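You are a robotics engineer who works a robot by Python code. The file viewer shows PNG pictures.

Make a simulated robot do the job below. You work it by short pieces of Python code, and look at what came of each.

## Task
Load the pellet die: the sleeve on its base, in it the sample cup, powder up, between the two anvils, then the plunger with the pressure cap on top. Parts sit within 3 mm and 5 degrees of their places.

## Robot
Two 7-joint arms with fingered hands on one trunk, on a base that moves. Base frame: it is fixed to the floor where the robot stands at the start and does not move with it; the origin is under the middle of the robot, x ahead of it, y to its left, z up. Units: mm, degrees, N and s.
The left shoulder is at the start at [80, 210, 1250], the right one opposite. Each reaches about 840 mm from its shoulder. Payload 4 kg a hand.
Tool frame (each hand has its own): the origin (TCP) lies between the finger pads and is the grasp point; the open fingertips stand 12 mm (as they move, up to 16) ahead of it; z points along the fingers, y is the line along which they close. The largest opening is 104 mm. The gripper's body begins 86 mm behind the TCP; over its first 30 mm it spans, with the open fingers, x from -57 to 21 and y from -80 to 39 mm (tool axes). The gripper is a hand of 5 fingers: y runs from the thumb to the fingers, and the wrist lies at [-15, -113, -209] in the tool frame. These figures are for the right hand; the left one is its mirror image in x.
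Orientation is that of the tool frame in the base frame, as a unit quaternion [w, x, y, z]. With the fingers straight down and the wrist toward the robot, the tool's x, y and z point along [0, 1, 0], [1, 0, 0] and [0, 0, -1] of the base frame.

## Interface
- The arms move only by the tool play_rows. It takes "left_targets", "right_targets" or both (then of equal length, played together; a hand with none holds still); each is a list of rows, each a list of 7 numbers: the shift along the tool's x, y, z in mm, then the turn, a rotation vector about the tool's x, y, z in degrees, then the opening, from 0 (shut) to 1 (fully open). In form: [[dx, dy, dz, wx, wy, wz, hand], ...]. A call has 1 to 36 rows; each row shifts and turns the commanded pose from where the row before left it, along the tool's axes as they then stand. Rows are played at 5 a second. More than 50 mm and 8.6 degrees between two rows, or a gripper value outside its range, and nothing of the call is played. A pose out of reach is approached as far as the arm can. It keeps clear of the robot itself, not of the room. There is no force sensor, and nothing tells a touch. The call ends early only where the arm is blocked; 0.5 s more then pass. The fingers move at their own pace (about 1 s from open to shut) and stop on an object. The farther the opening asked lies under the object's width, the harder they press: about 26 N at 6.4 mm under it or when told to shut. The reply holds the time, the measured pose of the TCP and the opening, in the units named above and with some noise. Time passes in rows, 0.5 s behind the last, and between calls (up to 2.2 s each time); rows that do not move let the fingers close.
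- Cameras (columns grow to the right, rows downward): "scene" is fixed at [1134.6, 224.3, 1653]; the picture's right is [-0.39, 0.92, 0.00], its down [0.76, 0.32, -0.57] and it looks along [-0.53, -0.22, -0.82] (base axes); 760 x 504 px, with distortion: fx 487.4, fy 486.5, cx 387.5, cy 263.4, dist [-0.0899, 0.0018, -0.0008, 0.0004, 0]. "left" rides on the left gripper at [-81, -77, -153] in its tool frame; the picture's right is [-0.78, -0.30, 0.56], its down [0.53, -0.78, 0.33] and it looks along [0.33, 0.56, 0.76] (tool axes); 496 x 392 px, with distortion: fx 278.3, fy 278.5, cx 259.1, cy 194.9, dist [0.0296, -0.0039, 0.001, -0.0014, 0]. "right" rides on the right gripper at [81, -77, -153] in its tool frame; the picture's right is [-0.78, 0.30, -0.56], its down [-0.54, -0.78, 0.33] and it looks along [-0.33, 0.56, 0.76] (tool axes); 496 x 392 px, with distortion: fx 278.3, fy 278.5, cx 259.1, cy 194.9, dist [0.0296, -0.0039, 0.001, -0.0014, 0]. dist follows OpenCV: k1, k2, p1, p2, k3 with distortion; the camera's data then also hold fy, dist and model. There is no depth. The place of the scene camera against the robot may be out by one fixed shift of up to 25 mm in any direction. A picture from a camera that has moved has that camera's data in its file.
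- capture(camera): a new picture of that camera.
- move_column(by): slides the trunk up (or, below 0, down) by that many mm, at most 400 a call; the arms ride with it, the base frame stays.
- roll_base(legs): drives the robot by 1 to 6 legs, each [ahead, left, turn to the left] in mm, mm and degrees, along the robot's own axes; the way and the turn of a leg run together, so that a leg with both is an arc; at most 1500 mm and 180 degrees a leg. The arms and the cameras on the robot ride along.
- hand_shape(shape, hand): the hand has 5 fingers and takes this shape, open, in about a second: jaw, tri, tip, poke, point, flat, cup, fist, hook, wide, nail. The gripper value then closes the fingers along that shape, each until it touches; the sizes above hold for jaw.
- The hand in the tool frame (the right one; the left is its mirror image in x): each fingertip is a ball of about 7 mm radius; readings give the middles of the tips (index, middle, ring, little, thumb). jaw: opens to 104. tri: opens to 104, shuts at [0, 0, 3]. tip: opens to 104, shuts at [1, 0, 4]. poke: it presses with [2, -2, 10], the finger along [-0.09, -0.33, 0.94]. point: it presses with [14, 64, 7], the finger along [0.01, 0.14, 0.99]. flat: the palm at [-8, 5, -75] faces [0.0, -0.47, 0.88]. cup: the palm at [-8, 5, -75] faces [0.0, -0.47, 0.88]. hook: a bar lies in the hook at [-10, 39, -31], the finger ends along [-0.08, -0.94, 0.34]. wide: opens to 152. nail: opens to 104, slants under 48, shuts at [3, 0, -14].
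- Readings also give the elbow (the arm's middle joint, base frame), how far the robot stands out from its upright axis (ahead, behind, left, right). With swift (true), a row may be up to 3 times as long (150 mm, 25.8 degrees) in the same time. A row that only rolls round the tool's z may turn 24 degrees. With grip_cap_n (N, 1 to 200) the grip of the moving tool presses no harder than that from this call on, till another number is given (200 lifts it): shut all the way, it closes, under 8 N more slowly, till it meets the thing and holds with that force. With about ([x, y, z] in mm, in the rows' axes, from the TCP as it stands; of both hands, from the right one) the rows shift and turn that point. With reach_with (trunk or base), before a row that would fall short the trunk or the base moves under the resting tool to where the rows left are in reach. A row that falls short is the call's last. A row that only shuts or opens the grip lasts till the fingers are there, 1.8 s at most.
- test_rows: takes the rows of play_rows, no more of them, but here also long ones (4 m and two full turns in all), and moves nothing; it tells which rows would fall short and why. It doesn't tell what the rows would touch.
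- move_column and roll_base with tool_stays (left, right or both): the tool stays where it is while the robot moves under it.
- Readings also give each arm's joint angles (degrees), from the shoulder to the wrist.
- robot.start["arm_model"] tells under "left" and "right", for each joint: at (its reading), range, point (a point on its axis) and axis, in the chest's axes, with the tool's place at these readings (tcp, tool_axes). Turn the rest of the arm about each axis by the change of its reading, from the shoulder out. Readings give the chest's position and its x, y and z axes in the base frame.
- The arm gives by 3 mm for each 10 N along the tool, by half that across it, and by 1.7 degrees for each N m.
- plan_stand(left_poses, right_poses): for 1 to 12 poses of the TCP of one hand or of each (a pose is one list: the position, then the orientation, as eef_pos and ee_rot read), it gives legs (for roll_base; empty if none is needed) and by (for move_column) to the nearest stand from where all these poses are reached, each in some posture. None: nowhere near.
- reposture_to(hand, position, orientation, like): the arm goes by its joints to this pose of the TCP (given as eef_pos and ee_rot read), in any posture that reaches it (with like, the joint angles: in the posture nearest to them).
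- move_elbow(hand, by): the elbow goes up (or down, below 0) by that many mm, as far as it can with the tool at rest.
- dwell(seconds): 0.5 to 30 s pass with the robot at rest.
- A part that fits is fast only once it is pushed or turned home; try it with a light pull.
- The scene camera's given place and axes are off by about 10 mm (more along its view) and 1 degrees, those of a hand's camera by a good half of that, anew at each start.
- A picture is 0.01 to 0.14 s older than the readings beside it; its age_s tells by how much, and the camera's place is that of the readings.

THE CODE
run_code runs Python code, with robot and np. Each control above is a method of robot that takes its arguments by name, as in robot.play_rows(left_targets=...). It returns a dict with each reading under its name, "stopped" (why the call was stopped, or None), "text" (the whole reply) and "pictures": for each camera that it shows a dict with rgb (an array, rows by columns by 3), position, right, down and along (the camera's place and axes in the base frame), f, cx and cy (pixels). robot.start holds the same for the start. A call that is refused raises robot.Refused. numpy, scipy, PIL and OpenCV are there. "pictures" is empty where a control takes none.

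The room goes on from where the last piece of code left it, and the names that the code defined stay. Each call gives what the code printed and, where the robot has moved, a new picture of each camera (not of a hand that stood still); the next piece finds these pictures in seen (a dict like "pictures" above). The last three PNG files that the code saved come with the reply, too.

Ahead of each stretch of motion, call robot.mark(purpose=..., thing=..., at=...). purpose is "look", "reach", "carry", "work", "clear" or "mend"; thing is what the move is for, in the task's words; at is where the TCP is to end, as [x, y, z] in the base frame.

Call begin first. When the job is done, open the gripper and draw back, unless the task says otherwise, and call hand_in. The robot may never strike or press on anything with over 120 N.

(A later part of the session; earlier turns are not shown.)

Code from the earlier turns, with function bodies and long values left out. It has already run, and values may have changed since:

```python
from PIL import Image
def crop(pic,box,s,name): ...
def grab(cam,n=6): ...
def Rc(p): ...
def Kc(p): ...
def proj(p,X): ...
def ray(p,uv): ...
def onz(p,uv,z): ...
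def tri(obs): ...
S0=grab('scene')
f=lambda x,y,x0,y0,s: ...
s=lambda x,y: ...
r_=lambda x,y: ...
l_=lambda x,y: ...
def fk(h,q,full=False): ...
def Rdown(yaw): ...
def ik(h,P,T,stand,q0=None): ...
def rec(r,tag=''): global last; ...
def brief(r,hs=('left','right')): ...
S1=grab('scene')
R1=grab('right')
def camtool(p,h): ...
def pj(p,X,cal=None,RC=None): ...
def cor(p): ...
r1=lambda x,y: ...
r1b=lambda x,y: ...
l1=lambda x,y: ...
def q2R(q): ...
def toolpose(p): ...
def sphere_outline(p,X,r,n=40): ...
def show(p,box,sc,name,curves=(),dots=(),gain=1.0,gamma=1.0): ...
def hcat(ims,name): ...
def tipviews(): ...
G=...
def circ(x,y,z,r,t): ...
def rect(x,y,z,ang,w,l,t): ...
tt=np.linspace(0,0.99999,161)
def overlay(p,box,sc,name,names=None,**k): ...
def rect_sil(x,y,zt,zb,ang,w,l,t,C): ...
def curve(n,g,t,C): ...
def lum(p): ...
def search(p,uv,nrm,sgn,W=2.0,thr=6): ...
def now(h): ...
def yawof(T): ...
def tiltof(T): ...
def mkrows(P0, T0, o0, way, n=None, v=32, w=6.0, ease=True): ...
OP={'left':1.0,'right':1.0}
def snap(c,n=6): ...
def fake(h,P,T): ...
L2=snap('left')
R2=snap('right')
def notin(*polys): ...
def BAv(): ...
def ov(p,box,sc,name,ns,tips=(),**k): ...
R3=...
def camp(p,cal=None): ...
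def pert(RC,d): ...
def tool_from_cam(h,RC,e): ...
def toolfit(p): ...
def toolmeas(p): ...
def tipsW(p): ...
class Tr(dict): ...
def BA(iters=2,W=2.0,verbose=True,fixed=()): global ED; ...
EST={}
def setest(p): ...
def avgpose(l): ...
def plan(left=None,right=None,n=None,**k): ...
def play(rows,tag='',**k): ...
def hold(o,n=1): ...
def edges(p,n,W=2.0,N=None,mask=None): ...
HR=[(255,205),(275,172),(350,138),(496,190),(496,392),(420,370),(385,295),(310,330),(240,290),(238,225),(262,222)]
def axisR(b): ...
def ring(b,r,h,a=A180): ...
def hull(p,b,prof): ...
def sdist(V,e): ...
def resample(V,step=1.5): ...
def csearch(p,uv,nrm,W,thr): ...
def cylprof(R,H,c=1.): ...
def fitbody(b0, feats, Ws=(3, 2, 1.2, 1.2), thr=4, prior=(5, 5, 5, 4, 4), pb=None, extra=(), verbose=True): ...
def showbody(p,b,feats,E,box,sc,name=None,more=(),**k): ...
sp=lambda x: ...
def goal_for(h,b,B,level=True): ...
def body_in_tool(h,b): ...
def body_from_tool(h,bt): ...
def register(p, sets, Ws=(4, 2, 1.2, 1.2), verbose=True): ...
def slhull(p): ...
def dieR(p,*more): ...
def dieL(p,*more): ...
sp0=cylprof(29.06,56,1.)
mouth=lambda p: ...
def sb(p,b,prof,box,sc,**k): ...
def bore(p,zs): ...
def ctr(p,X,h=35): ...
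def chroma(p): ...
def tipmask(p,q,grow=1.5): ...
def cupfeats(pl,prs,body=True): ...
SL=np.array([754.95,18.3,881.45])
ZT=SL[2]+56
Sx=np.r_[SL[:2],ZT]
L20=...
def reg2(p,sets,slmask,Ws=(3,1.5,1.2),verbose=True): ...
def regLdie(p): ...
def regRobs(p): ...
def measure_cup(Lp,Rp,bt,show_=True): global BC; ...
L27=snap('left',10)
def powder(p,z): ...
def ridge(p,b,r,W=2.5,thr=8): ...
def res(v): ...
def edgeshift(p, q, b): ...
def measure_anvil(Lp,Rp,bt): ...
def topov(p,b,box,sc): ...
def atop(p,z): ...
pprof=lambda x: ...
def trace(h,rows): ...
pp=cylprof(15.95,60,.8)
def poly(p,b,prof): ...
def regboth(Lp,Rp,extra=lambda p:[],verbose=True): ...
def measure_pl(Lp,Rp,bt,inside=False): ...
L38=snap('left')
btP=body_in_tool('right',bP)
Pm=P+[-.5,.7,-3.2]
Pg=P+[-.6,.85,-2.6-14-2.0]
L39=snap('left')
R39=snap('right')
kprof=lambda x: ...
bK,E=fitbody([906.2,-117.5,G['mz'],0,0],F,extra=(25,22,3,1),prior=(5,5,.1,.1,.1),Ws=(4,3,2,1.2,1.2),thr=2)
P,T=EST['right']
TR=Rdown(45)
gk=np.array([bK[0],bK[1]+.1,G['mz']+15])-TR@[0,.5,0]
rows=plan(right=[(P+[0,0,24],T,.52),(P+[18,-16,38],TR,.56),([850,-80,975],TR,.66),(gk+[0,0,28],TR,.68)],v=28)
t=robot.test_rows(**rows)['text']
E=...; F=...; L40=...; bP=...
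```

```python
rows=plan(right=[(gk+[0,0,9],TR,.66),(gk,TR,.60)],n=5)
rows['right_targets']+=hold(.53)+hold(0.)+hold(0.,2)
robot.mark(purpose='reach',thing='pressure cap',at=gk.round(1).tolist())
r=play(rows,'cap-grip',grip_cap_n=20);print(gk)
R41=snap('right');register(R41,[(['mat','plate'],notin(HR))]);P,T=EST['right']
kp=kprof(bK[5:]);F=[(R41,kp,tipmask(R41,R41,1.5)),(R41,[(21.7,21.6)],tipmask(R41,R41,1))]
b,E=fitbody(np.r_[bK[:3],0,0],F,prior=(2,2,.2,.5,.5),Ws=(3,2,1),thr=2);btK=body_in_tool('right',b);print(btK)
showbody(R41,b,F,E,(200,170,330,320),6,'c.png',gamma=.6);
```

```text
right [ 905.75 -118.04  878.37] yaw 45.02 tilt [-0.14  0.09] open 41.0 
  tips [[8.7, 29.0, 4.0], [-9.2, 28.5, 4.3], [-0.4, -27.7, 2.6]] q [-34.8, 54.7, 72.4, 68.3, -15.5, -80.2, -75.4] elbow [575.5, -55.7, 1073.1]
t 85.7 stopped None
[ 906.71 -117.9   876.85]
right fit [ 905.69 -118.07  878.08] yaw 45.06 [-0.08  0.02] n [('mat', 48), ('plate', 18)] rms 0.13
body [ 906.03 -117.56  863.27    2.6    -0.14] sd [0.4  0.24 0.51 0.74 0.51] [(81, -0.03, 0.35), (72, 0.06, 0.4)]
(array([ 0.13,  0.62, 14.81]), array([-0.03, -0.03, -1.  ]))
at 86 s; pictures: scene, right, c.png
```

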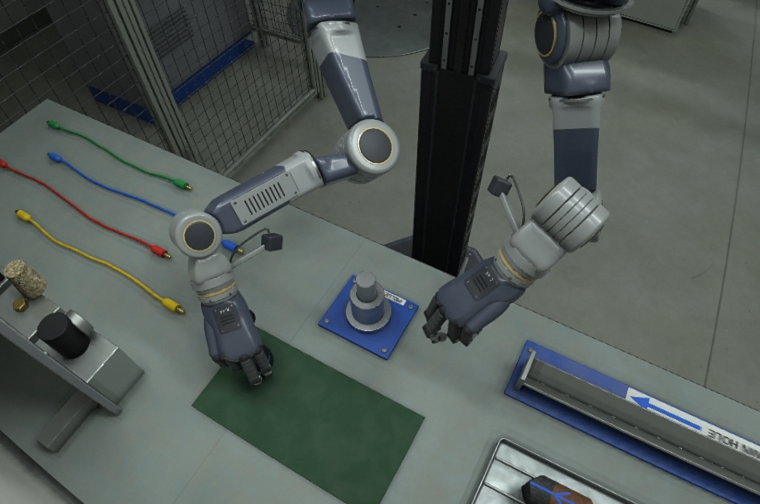

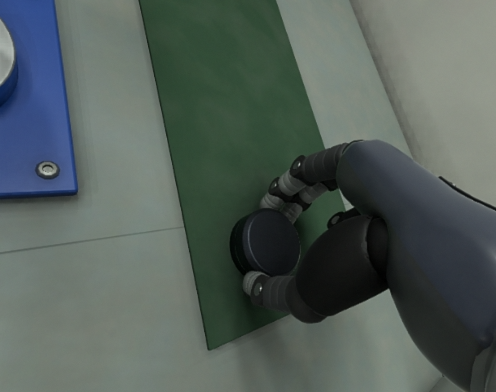

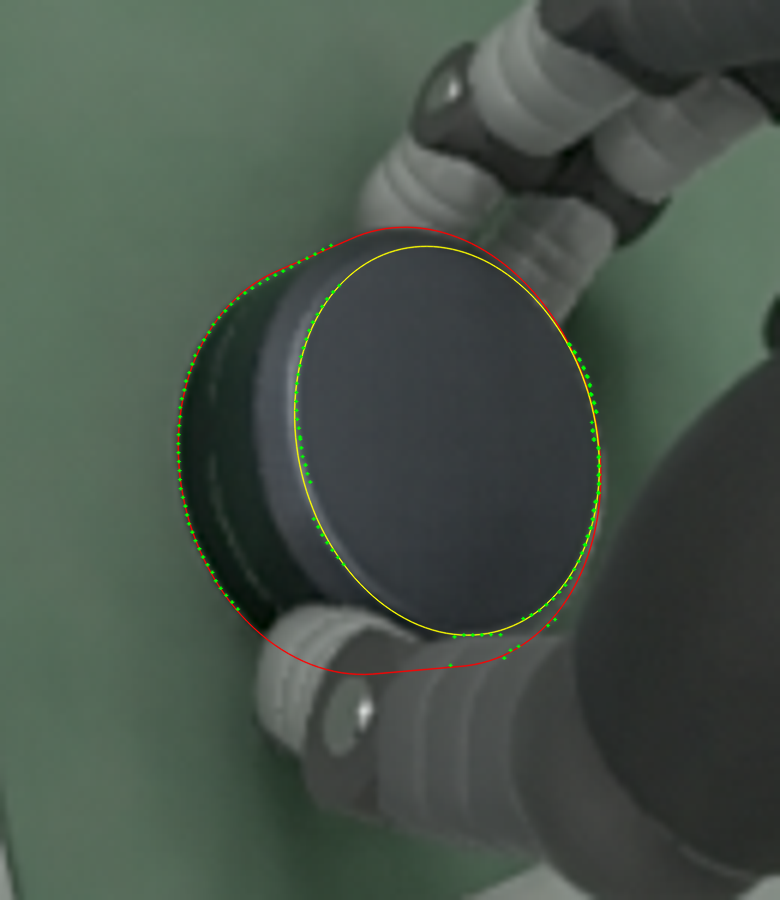

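```python
btK=(T.T@(np.array([bK[0]-.3,bK[1],G['mz']])-P),T.T@[0,0,1.]);print(btK)
PTop=np.array([754.8,18.6,983.7])
Pg,Tg=goal_for('right',body_from_tool('right',btK),PTop+[0,0,7])
rows=plan(right=[(P+[-3,2,30],Tg,0),([862,-82,985],Tg,0),([800,-25,1020],Tg,0),(Pg+[8,-8,9],Tg,0),(Pg,Tg,0)],v=24)
print(trace('right',rows).round(0))
t=robot.test_rows(**rows)['text'];print(t)
if 'every row is in reach' in t:
    robot.mark(purpose='carry',thing='pressure cap',at=(Pg-[0,0,14]).round(1).tolist())
    r=play(rows,'cap-over')
    R42=snap('right');L42=snap('left');S42=snap('scene');L42['RC']=L40['RC']
    b0=body_from_tool('right',btK);bp0=np.r_[SL[:2],ZT-13.8,0,0]
    RHinL=[(250,0),(345,0),(345,60),(335,80),(290,75),(262,55)]
    regboth(L42,R42,lambda p:[poly(p,b0,cylprof(27,23)),poly(p,bp0,cylprof(18,62))]);b0=body_from_tool('right',btK)
    def vv(p,b,pr): V=hull(p,b,pr);return np.vstack([V,V[:1]])
    hcat([show(p,ctr(p,Sx+[0,0,35],75),5,None,[vv(p,b0,kp),vv(p,bp0,pp),vv(p,np.r_[SL,0,0],sp0)],gamma=.7) for p in(R42,L42)],'a.png')
```

```text
(array([-0.45,  1.08, 16.23]), array([-0., -0., -1.]))
[[ 905. -118.  889.]
 [ 904. -117.  902.]
 [ 901. -115.  916.]
 [ 896. -111.  932.]
 [ 887. -103.  952.]
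 [ 874.  -92.  971.]
 [ 860.  -80.  987.]
 [ 844.  -65. 1001.]
 [ 825.  -49. 1013.]
 [ 808.  -32. 1019.]
 [ 792.  -18. 1020.]
 [ 779.   -6. 1019.]
 [ 768.    4. 1017.]
 [ 760.   12. 1015.]
 [ 754.   18. 1007.]]
every row is in reach
right fingertips at the last pose, as now bent (base frame): [[769.0, 44.0, 1004.0], [782.0, 32.0, 1004.0], [768.0, -5.0, 1068.0], [775.0, -14.0, 1074.0], [735.0, -2.0, 1005.0]]
right [ 753.94   18.71 1007.66] yaw 44.93 tilt [ 0.01 -0.29] open 40.6 
  tips [[8.7, 29.0, 4.0], [-9.2, 28.5, 4.3], [-0.4, -27.7, 2.6]] q [-73.9, 56.0, 69.2, 107.0, -26.6, -96.8, -54.5] elbow [437.5, 30.0, 1077.1]
t 89.3 stopped None
right fit [ 754.26   18.35 1009.22] yaw 45.02 [ 0.03 -0.15] sleeve pts 107 bias -0.21 sd 0.34
left fit [779.46 176.8  990.69] yaw -44.80 [ 0.03 -0.17] sleeve pts 123 bias -0.19 sd 0.42
at 89 s; pictures: scene, right, a.png
```

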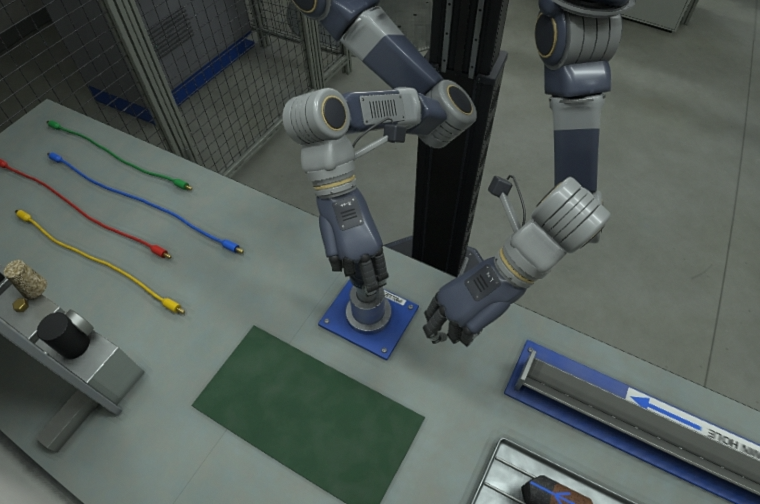

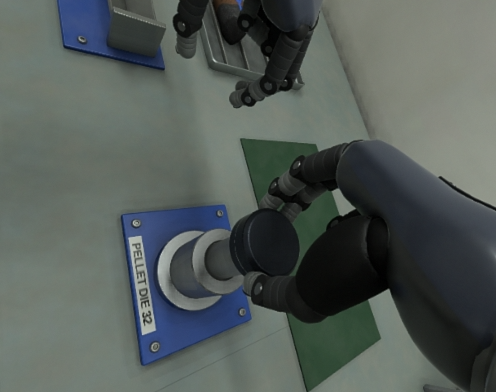

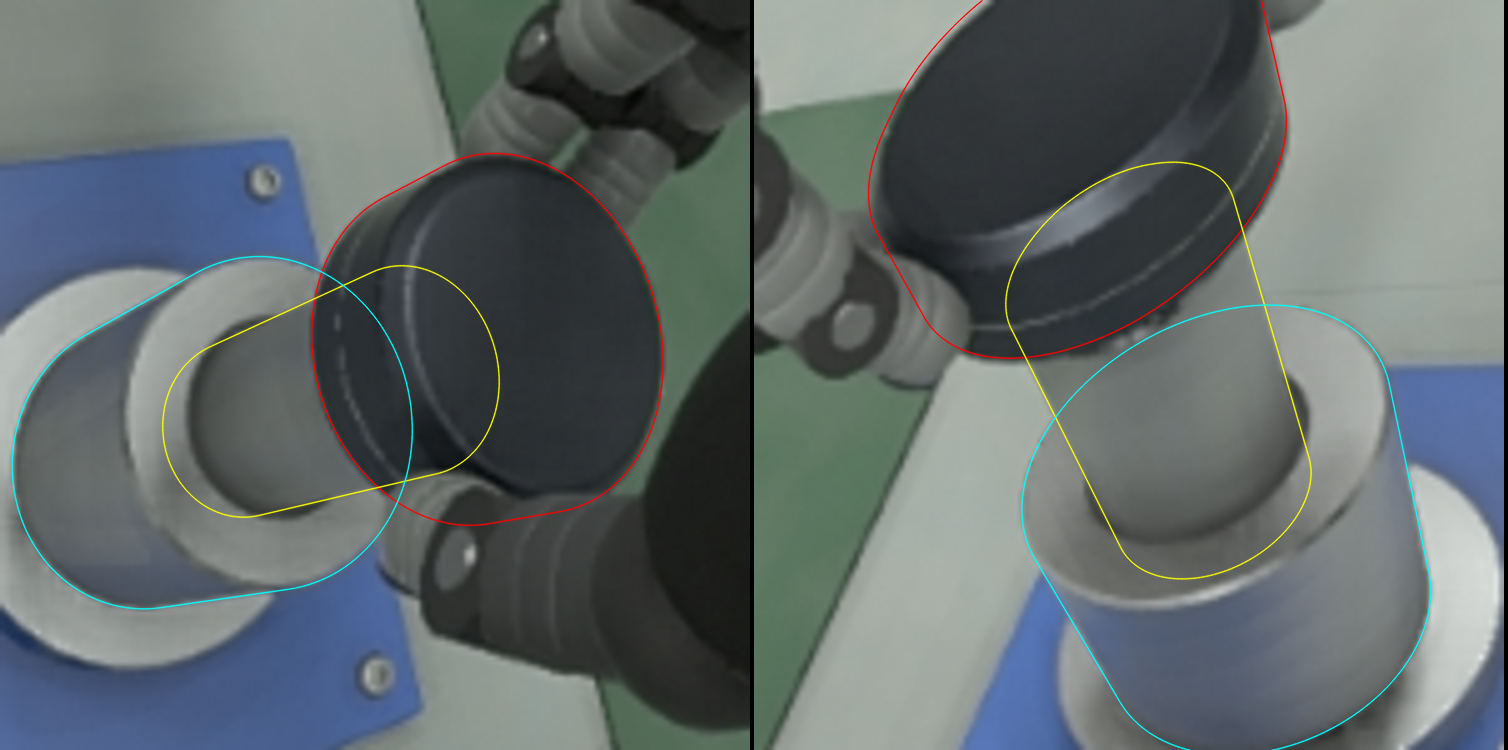

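```python
kprof2=lambda x:[(x[0]-x[3],0),(x[0],x[3]),(x[0],x[1]-x[2]),(x[0]-x[2],x[1])]
def measure_cap(Lp,Rp,bt,extra,free=True,held=True):
    b0=body_from_tool('right',bt) if held else bt
    pr=kprof2 if free else kprof2(extra)
    F=[(p,pr,tipmask(p,Rp,2.) if held else None) for p in(Rp,Lp)]
    b,E=fitbody(b0,F,extra=extra if free else (),prior=(2,2,1.5,1.5,1.5),Ws=(3,2,1,1),thr=5)
    prn=kprof2(b[5:]) if free else pr
    F2=[(p,pp,lambda uv,p=p:(sdist(hull(p,np.r_[SL,0,0],[(20,56),(20,30)]),uv)>0)&(sdist(hull(p,b,prn),uv)>2)&(tipmask(p,Rp,2.)(uv))) for p in(Rp,Lp)]
    b2,E2=fitbody(bp0,F2,prior=(.5,.5,.2,.7,.7),Ws=(1.5,1),thr=3);top=b2[:3]+axisR(b2)[:,2]*60
    print('plunger top',top,'cap foot from it',b[:3]-top,'tilt',b[3:5],'predicted',b0[:3]-top)
    hcat([show(p,ctr(p,Sx+[0,0,35],75),5,None,[vv(p,b,prn),vv(p,b2,pp)],[np.zeros((0,2))]*3+[E2[i],E[i]],gamma=.7) for i,p in enumerate((Rp,Lp))],'a.png')
    return b,top
bk,top=measure_cap(L42,R42,btK,(24.8,21.6,3.1,1.5))
```

```text
body [755.46  18.32 992.62  -1.28  -0.15  24.65  19.57   1.27   1.35] sd [0.44 0.29 1.52 1.47 1.22 0.29 2.1  1.83 1.51] [(87, -0.23, 0.39), (83, 0.03, 0.28)]
body [755.    18.28 923.65   0.04   0.04] sd [0.34 0.38 0.2  0.58 0.49] [(1, -0.0, 0.0), (28, -0.01, 0.08)]
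plunger top [755.04  18.23 983.65] cap foot from it [0.43 0.09 8.97] tilt [-1.28 -0.15] predicted [0.34 0.57 9.34]
at 89 s; pictures: a.png
```

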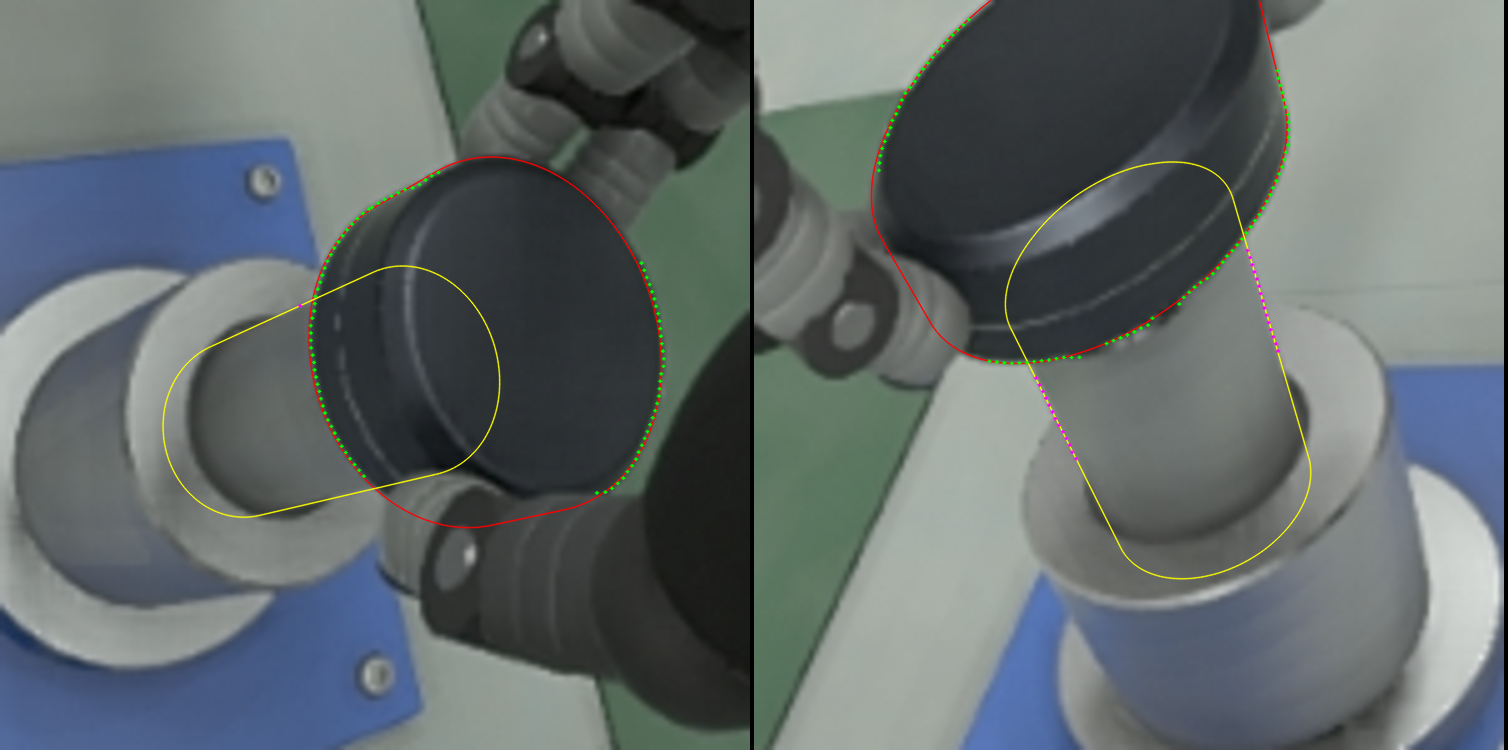

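```python
KX=(24.7,21.0,2.7,1.4)
b=np.r_[top+[.4,.2,9.1],-.6,-.1];btK=body_in_tool('right',b)
Pg,Tg=goal_for('right',b,top+[0,0,-5]);P,T=EST['right']
rows=plan(right=[(Pg+[0,0,7],Tg,0)],n=3);rows['right_targets']+=mkrows(Pg+[0,0,7],Tg,0,[(Pg,Tg,0)],n=4,ease=False)
robot.mark(purpose='carry',thing='pressure cap',at=Pg.round(1).tolist())
r=play(rows,'cap-on');print(Pg)
R43=snap('right');L43=snap('left');L43['RC']=L42['RC'];b0=body_from_tool('right',btK)
RHinL=[(250,0),(345,0),(345,70),(335,92),(290,85),(262,60)]
regboth(L43,R43,lambda p:[poly(p,b0,cylprof(27,23)),poly(p,bp0,cylprof(18,62))])
bk,top2=measure_cap(L43,R43,btK,KX,free=False)
```

```text
right [754.2   18.08 994.87] yaw 44.99 tilt [0.47 0.16] open 40.5 
  tips [[8.7, 29.0, 4.0], [-9.2, 28.5, 4.3], [1.2, -27.9, 3.4]] q [-74.5, 54.1, 71.1, 106.7, -24.4, -95.2, -54.5] elbow [435.5, 25.4, 1070.7]
t 91.5 stopped None
[753.89  17.97 995.12]
right fit [754.34  17.94 994.85] yaw 45.05 [0.37 0.2 ] sleeve pts 101 bias -0.14 sd 0.27
left fit [779.63 177.01 990.21] yaw -44.80 [-0.07 -0.15] sleeve pts 114 bias -0.18 sd 0.43
body [755.69  18.22 977.66   0.25   0.33] sd [0.17 0.16 0.16 0.47 0.62] [(84, -0.1, 0.34), (110, 0.01, 0.25)]
numpy/_core/fromnumeric.py:3860: RuntimeWarning: Mean of empty slice.
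  return _methods._mean(a, axis=axis, dtype=dtype,
numpy/_core/_methods.py:144: RuntimeWarning: invalid value encountered in scalar divide
  ret = ret.dtype.type(ret / rcount)
numpy/_core/_methods.py:222: RuntimeWarning: Degrees of freedom <= 0 for slice
  ret = _var(a, axis=axis, dtype=dtype, out=out, ddof=ddof,
numpy/_core/_methods.py:180: RuntimeWarning: invalid value encountered in divide
  arrmean = um.true_divide(arrmean, div, out=arrmean,
numpy/_core/_methods.py:214: RuntimeWarning: invalid value encountered in scalar divide
  ret = ret.dtype.type(ret / rcount)
body [755.05  18.31 923.65  -0.02   0.1 ] sd [0.42 0.46 0.2  0.67 0.68] [(0, nan, nan), (8, -0.1, 0.05)]
plunger top [755.15  18.33 983.65] cap foot from it [ 0.55 -0.11 -5.99] tilt [0.25 0.33] predicted [ 0.27 -0.2  -5.27]
at 92 s; pictures: scene, right, a.png
```

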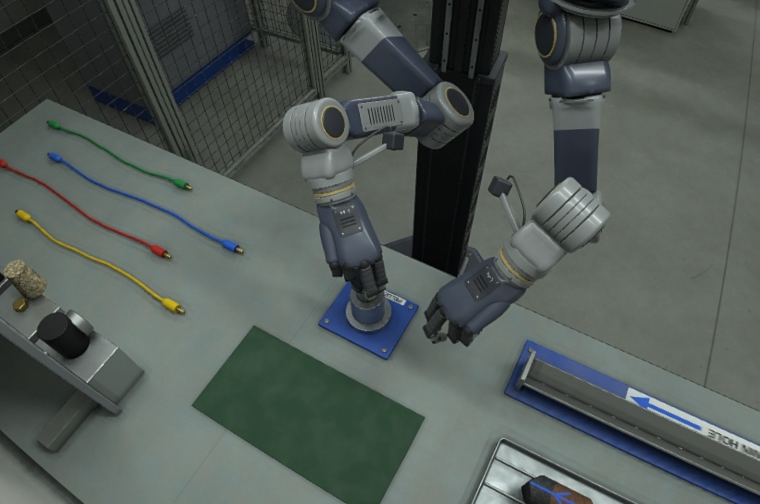

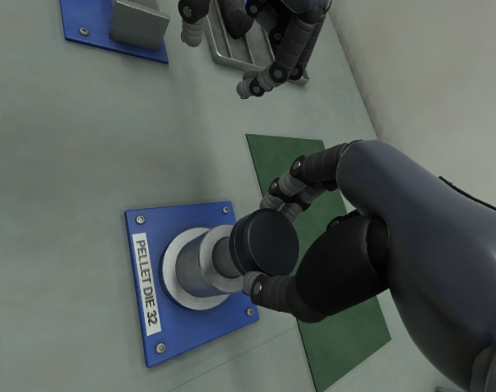

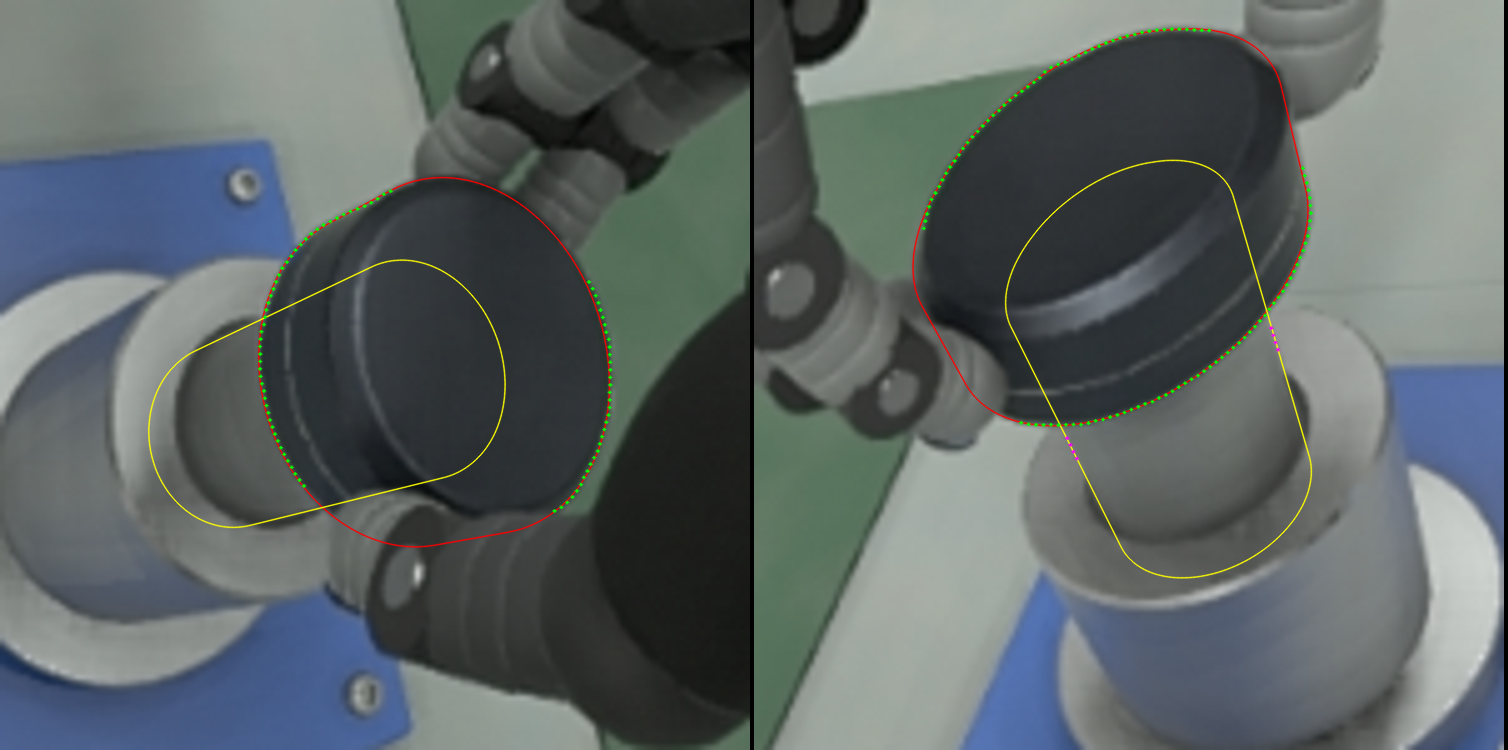

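```python
btK=body_in_tool('right',bk);P,T=EST['right'];Pg=P+[-.2,0,-6]
robot.mark(purpose='work',thing='pressure cap',at=(P+[0,0,-2]).round(1).tolist())
r=play(plan(right=[(Pg,T,0)],n=4,ease=False),'cap-press');print(Pg)
R44=snap('right');L44=snap('left');L44['RC']=L43['RC'];b0=body_from_tool('right',btK)
regboth(L44,R44,lambda p:[poly(p,b0,cylprof(27,23)),poly(p,bp0,cylprof(18,62))])
F=[(p,kprof2(KX),tipmask(p,R44,2.)) for p in(R44,L44)]
bk2,E=fitbody(body_from_tool('right',btK),F,prior=(2,2,2,1.5,1.5),Ws=(3,2,1,1),thr=5);print('cap foot from plunger top',bk2[:3]-top,bk2[3:])
hcat([showbody(p,bk2,F,E,ctr(p,Sx+[0,0,35],75),5,None,gamma=.7) for p in(R44,L44)],'a.png')
```

```text
right [754.51  18.34 991.02] yaw 44.87 tilt [0.79 0.01] open 40.5 
  tips [[8.7, 29.0, 4.0], [-9.2, 28.5, 4.3], [1.2, -27.9, 3.4]] q [-74.6, 53.6, 71.7, 106.4, -23.5, -94.7, -54.5] elbow [434.1, 23.6, 1068.0]
t 92.7 stopped None
[754.14  17.94 988.85]
right fit [754.29  17.83 991.39] yaw 45.00 [0.63 0.08] sleeve pts 99 bias -0.13 sd 0.28
left fit [779.28 177.07 990.2 ] yaw -44.85 [-0.14 -0.16] sleeve pts 113 bias -0.14 sd 0.42
body [755.86  17.91 974.84  -0.78  -0.4 ] sd [0.18 0.17 0.17 0.52 0.69] [(84, -0.1, 0.32), (109, 0.0, 0.25)]
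cap foot from plunger top [ 0.82 -0.33 -8.81] [-0.78 -0.4 ]
at 93 s; pictures: scene, right, a.png
```

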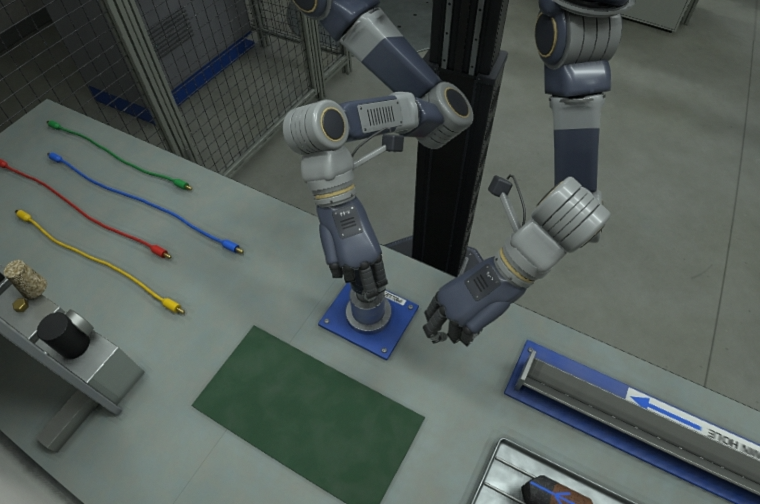

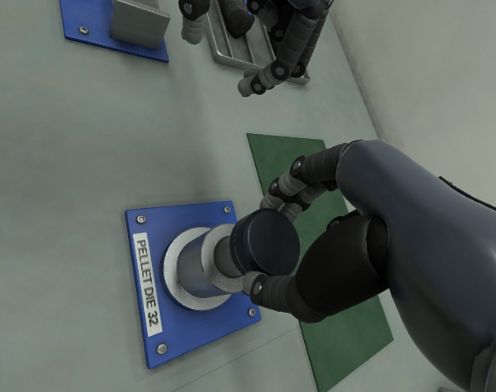

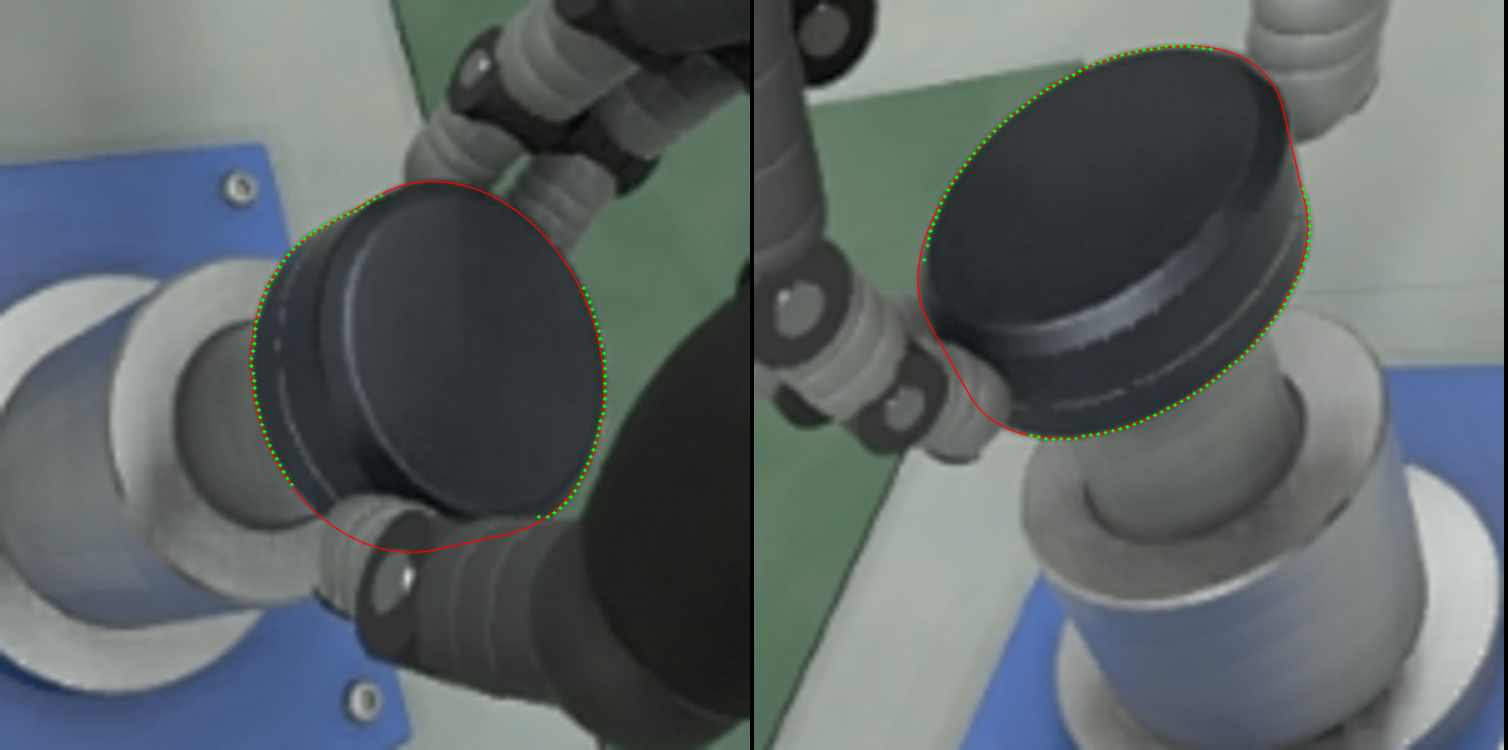

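```python
P,T=EST['right'];EST['right']=(P+[0,0,-2.],T)
OP['right']=.68
end=np.array([770,-140,1035.])
rows=plan(right=[(P+[0,0,22],T,.72),(P+[3,-22,38],TR,.8),(end,TR,.9)],v=26)
rows['right_targets']=hold(.52)+hold(.68)+rows['right_targets']
print(trace('right',rows).round(0))
t=robot.test_rows(**rows)['text'];print(t)
if 'every row is in reach' in t:
    robot.mark(purpose='clear',thing='pressure cap',at=end.tolist())
    r=play(rows,'clear')
    R45=snap('right');L45=snap('left');S45=snap('scene');L45['RC']=L44['RC']
    b0=np.r_[top+[0,0,-8],0,0];ex=lambda p:[poly(p,b0,cylprof(27,23)),poly(p,bp0,cylprof(18,62))]
    reg2(L45,[(['mat','plate','disc','label'],dieL(L45,*ex(L45)))],notin(*ex(L45)))
    reg2(R45,[(['mat','plate','disc','label'],dieR(R45,*ex(R45)))],notin(*ex(R45)))
    F=[(p,kprof2(KX),None) for p in(R45,L45,S45)]
    bk3,E=fitbody(b0,F,prior=(3,3,3,3,3),Ws=(3,2,1,1),thr=5);print('cap foot from plunger top',bk3[:3]-top,bk3[3:],'from base axis',bk3[:2]-[G['bx'],G['by']])
    hcat([showbody(p,bk3,F,E,ctr(p,Sx+[0,0,15],h),int(250/h),None,more=[pj(p,ring(bk3,25,8))[::1],vv(p,np.r_[SL,0,0],sp0)],gamma=.7) for p,h in((R45,62),(L45,83),(S45,41))],'a.png')
    hcat([show(p,ctr(p,Sx+[0,0,15],h),int(250/h),None,gamma=.8) for p,h in((R45,62),(L45,83),(S45,41))],'b.png')
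```

```text
[[ 754.   18.  989.]
 [ 754.   18.  989.]
 [ 754.   18. 1002.]
 [ 754.   18. 1015.]
 [ 756.    3. 1027.]
 [ 759.  -19. 1031.]
 [ 762.  -43. 1033.]
 [ 764.  -68. 1034.]
 [ 766.  -91. 1035.]
 [ 768. -111. 1035.]
 [ 769. -127. 1035.]
 [ 770. -140. 1035.]]
every row is in reach
right fingertips at the last pose, as now bent (base frame): [[784.0, -114.0, 1029.0], [797.0, -126.0, 1029.0], [785.0, -161.0, 1099.0], [793.0, -170.0, 1104.0], [750.0, -160.0, 1030.0]]
right [ 769.61 -139.74 1033.89] yaw 44.99 tilt [ 0.41 -0.01] open 93.7 
  tips [[8.7, 54.0, 3.4], [-8.1, 52.9, 4.5], [0.1, -55.5, 3.2]] q [-46.5, 63.1, 70.8, 110.3, -27.4, -115.7, -80.5] elbow [556.4, -8.1, 1106.7]
t 96.6 stopped None
left fit [779.69 176.57 990.47] yaw -44.83 [-0.03 -0.17] sleeve pts 118 bias -0.14 sd 0.47
right fit [ 769.83 -140.55 1033.92] yaw 44.96 [ 0.37 -0.19] sleeve pts 53 bias -0.16 sd 0.38
body [755.76  17.61 974.63  -0.76  -0.88] sd [0.13 0.12 0.1  0.42 0.55] [(79, 0.0, 0.23), (161, 0.1, 0.22), (68, 0.0, 0.31)]
cap foot from plunger top [ 0.72 -0.62 -9.02] [-0.76 -0.88] from base axis [ 0.91 -1.06]
at 97 s; pictures: scene, right, a.png, b.png
```

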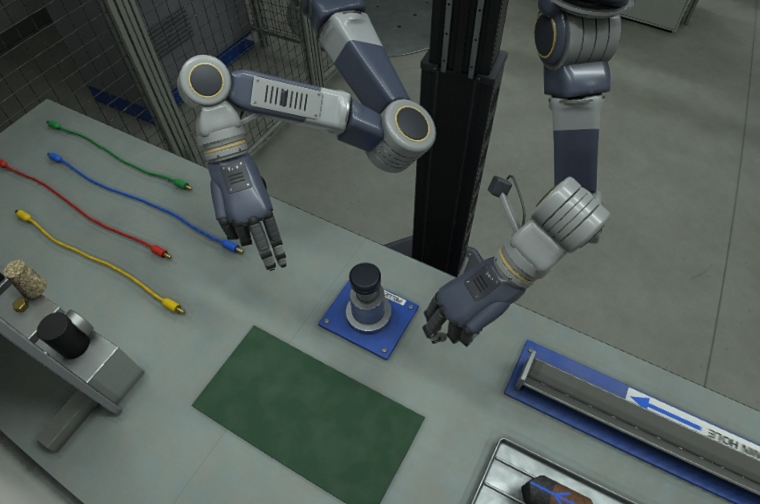

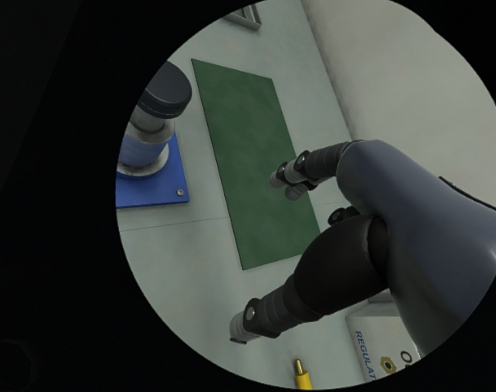

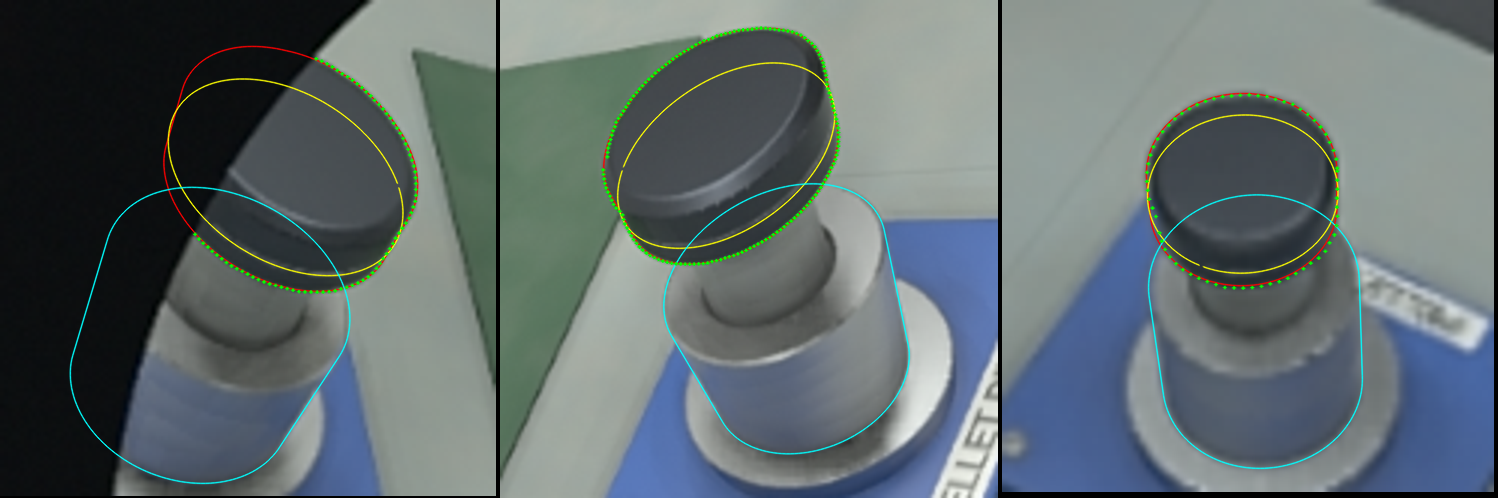

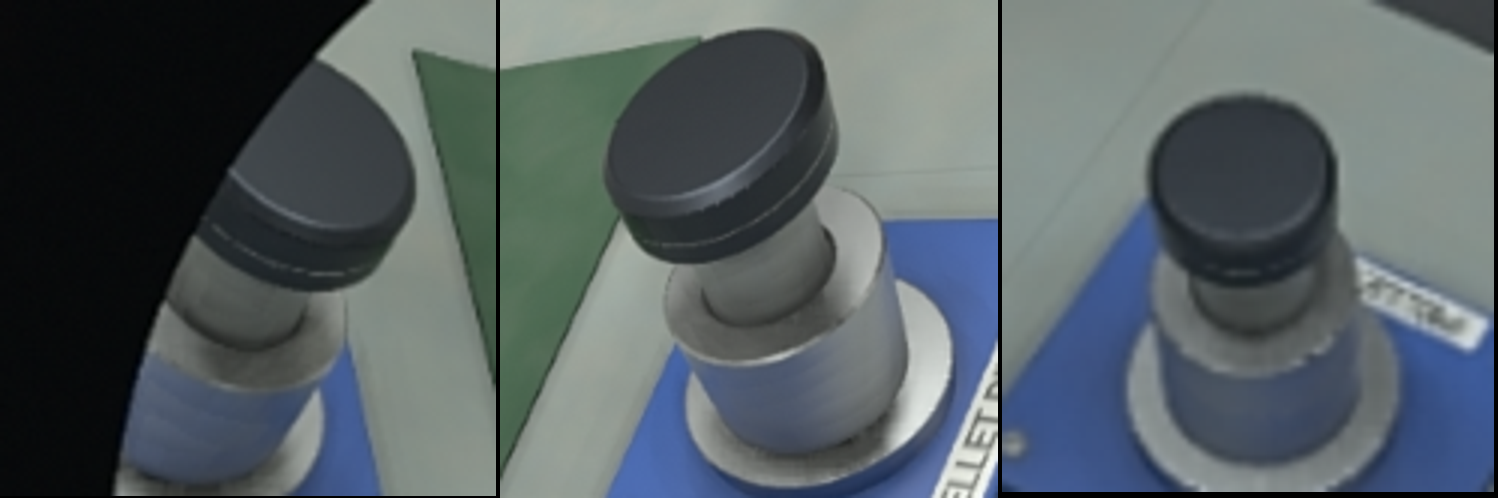

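```python
rows=plan(left=[([800,205,995],Rdown(-45),1.0)],right=[([835,-160,1000],TR,1.0)],v=24)
t=robot.test_rows(**rows)['text'];print(t)
if 'every row is in reach' in t:
    robot.mark(purpose='clear',thing='pellet die',at=[835,-160,1000])
    r=play(rows,'clear2')
    S46=snap('scene')
    d=np.abs(S46['f32']-S0['f32']).max(2)
    Image.fromarray(np.clip(d*3,0,255).astype(np.uint8)).save('a.png')
    F=[(S46,kprof2(KX),None)];b,E=fitbody(bk3,F,prior=(3,3,.2,.3,.3),Ws=(2,1),thr=5)
    show(S46,(290,240,450,380),6,'b.png',gamma=.85)
```

```text
every row is in reach
left fingertips at the last pose, as now bent (base frame): [[814.0, 178.0, 990.0], [827.0, 191.0, 990.0], [813.0, 227.0, 1050.0], [820.0, 237.0, 1056.0], [780.0, 225.0, 992.0]]
right fingertips at the last pose, as now bent (base frame): [[867.0, -116.0, 995.0], [878.0, -128.0, 995.0], [848.0, -183.0, 1054.0], [855.0, -191.0, 1061.0], [796.0, -199.0, 996.0]]
left [799.31 204.74 994.56] yaw -44.88 tilt [0.18 0.17] open 98.1 
  tips [[-9.5, 55.9, 3.6], [8.7, 58.2, 4.3], [0.0, -57.5, 2.2]] q [36.4, 36.2, -29.7, 100.6, 46.2, -100.4, -30.6] elbow [511.4, 318.2, 995.6]
right [ 835.74 -158.73  998.9 ] yaw 45.04 tilt [-0.07  0.36] open 101.9 
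  tips [[8.5, 59.3, 2.3], [-7.4, 58.7, 4.5], [0.5, -58.4, 1.6]] q [-38.9, 66.0, 74.7, 93.8, -28.0, -104.5, -83.1] elbow [585.0, -24.2, 1123.8]
t 97.9 stopped None
body [756.09  18.09 974.64  -0.76  -0.86] sd [0.28 0.25 0.2  0.3  0.31] [(67, 0.01, 0.2)]
at 98 s; pictures: scene, right, left, a.png, b.png
```

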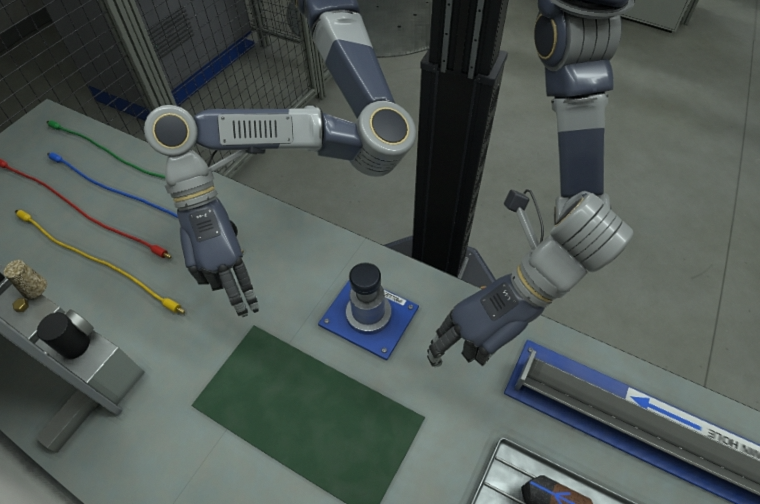

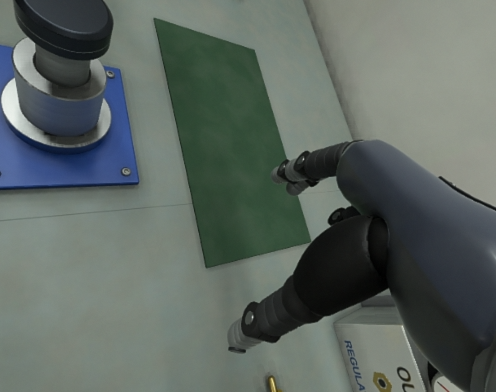

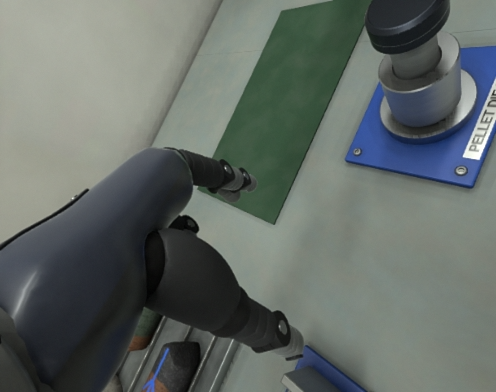

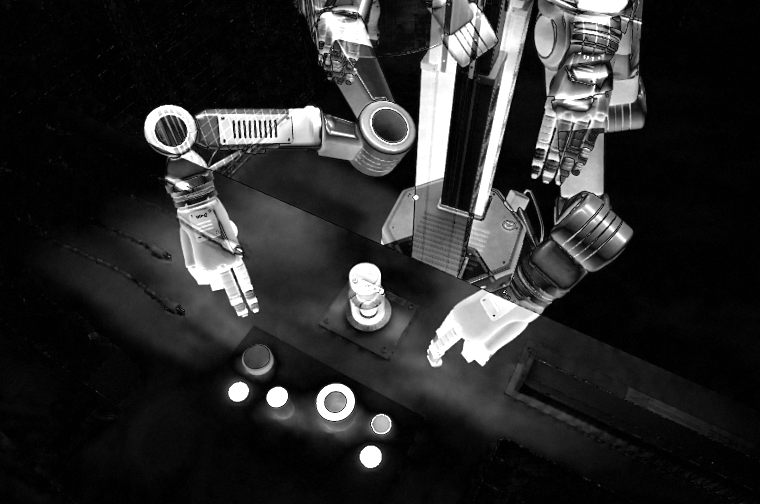

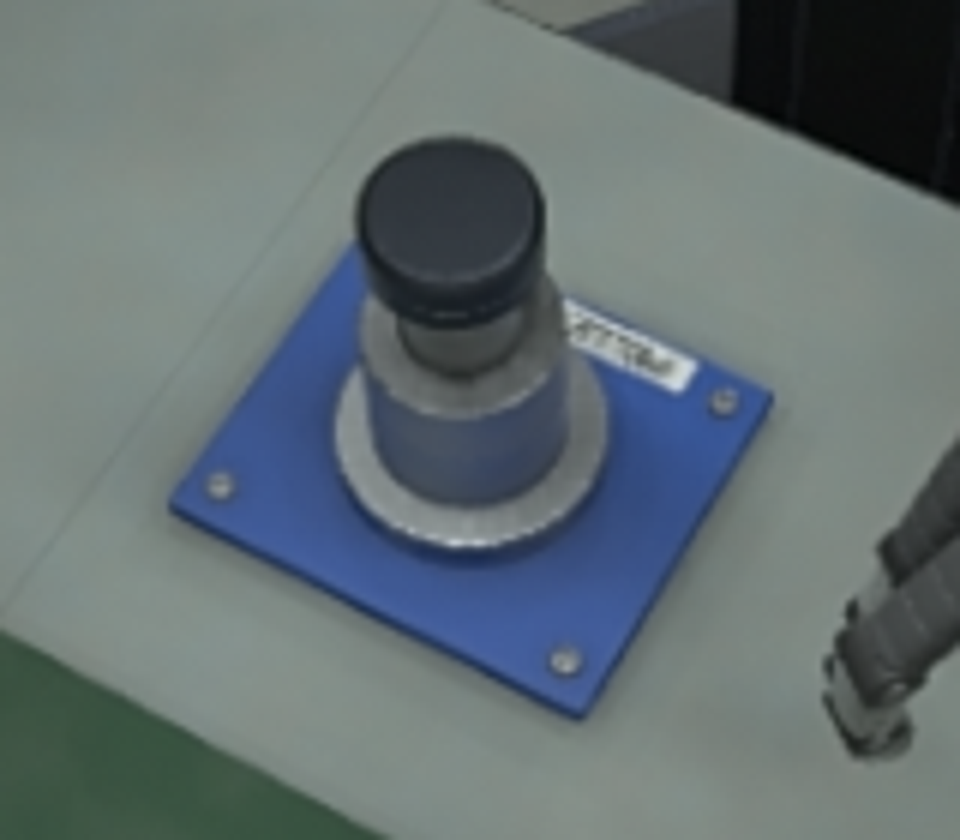

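Request:
hand_in()

```text
Handed in.
```

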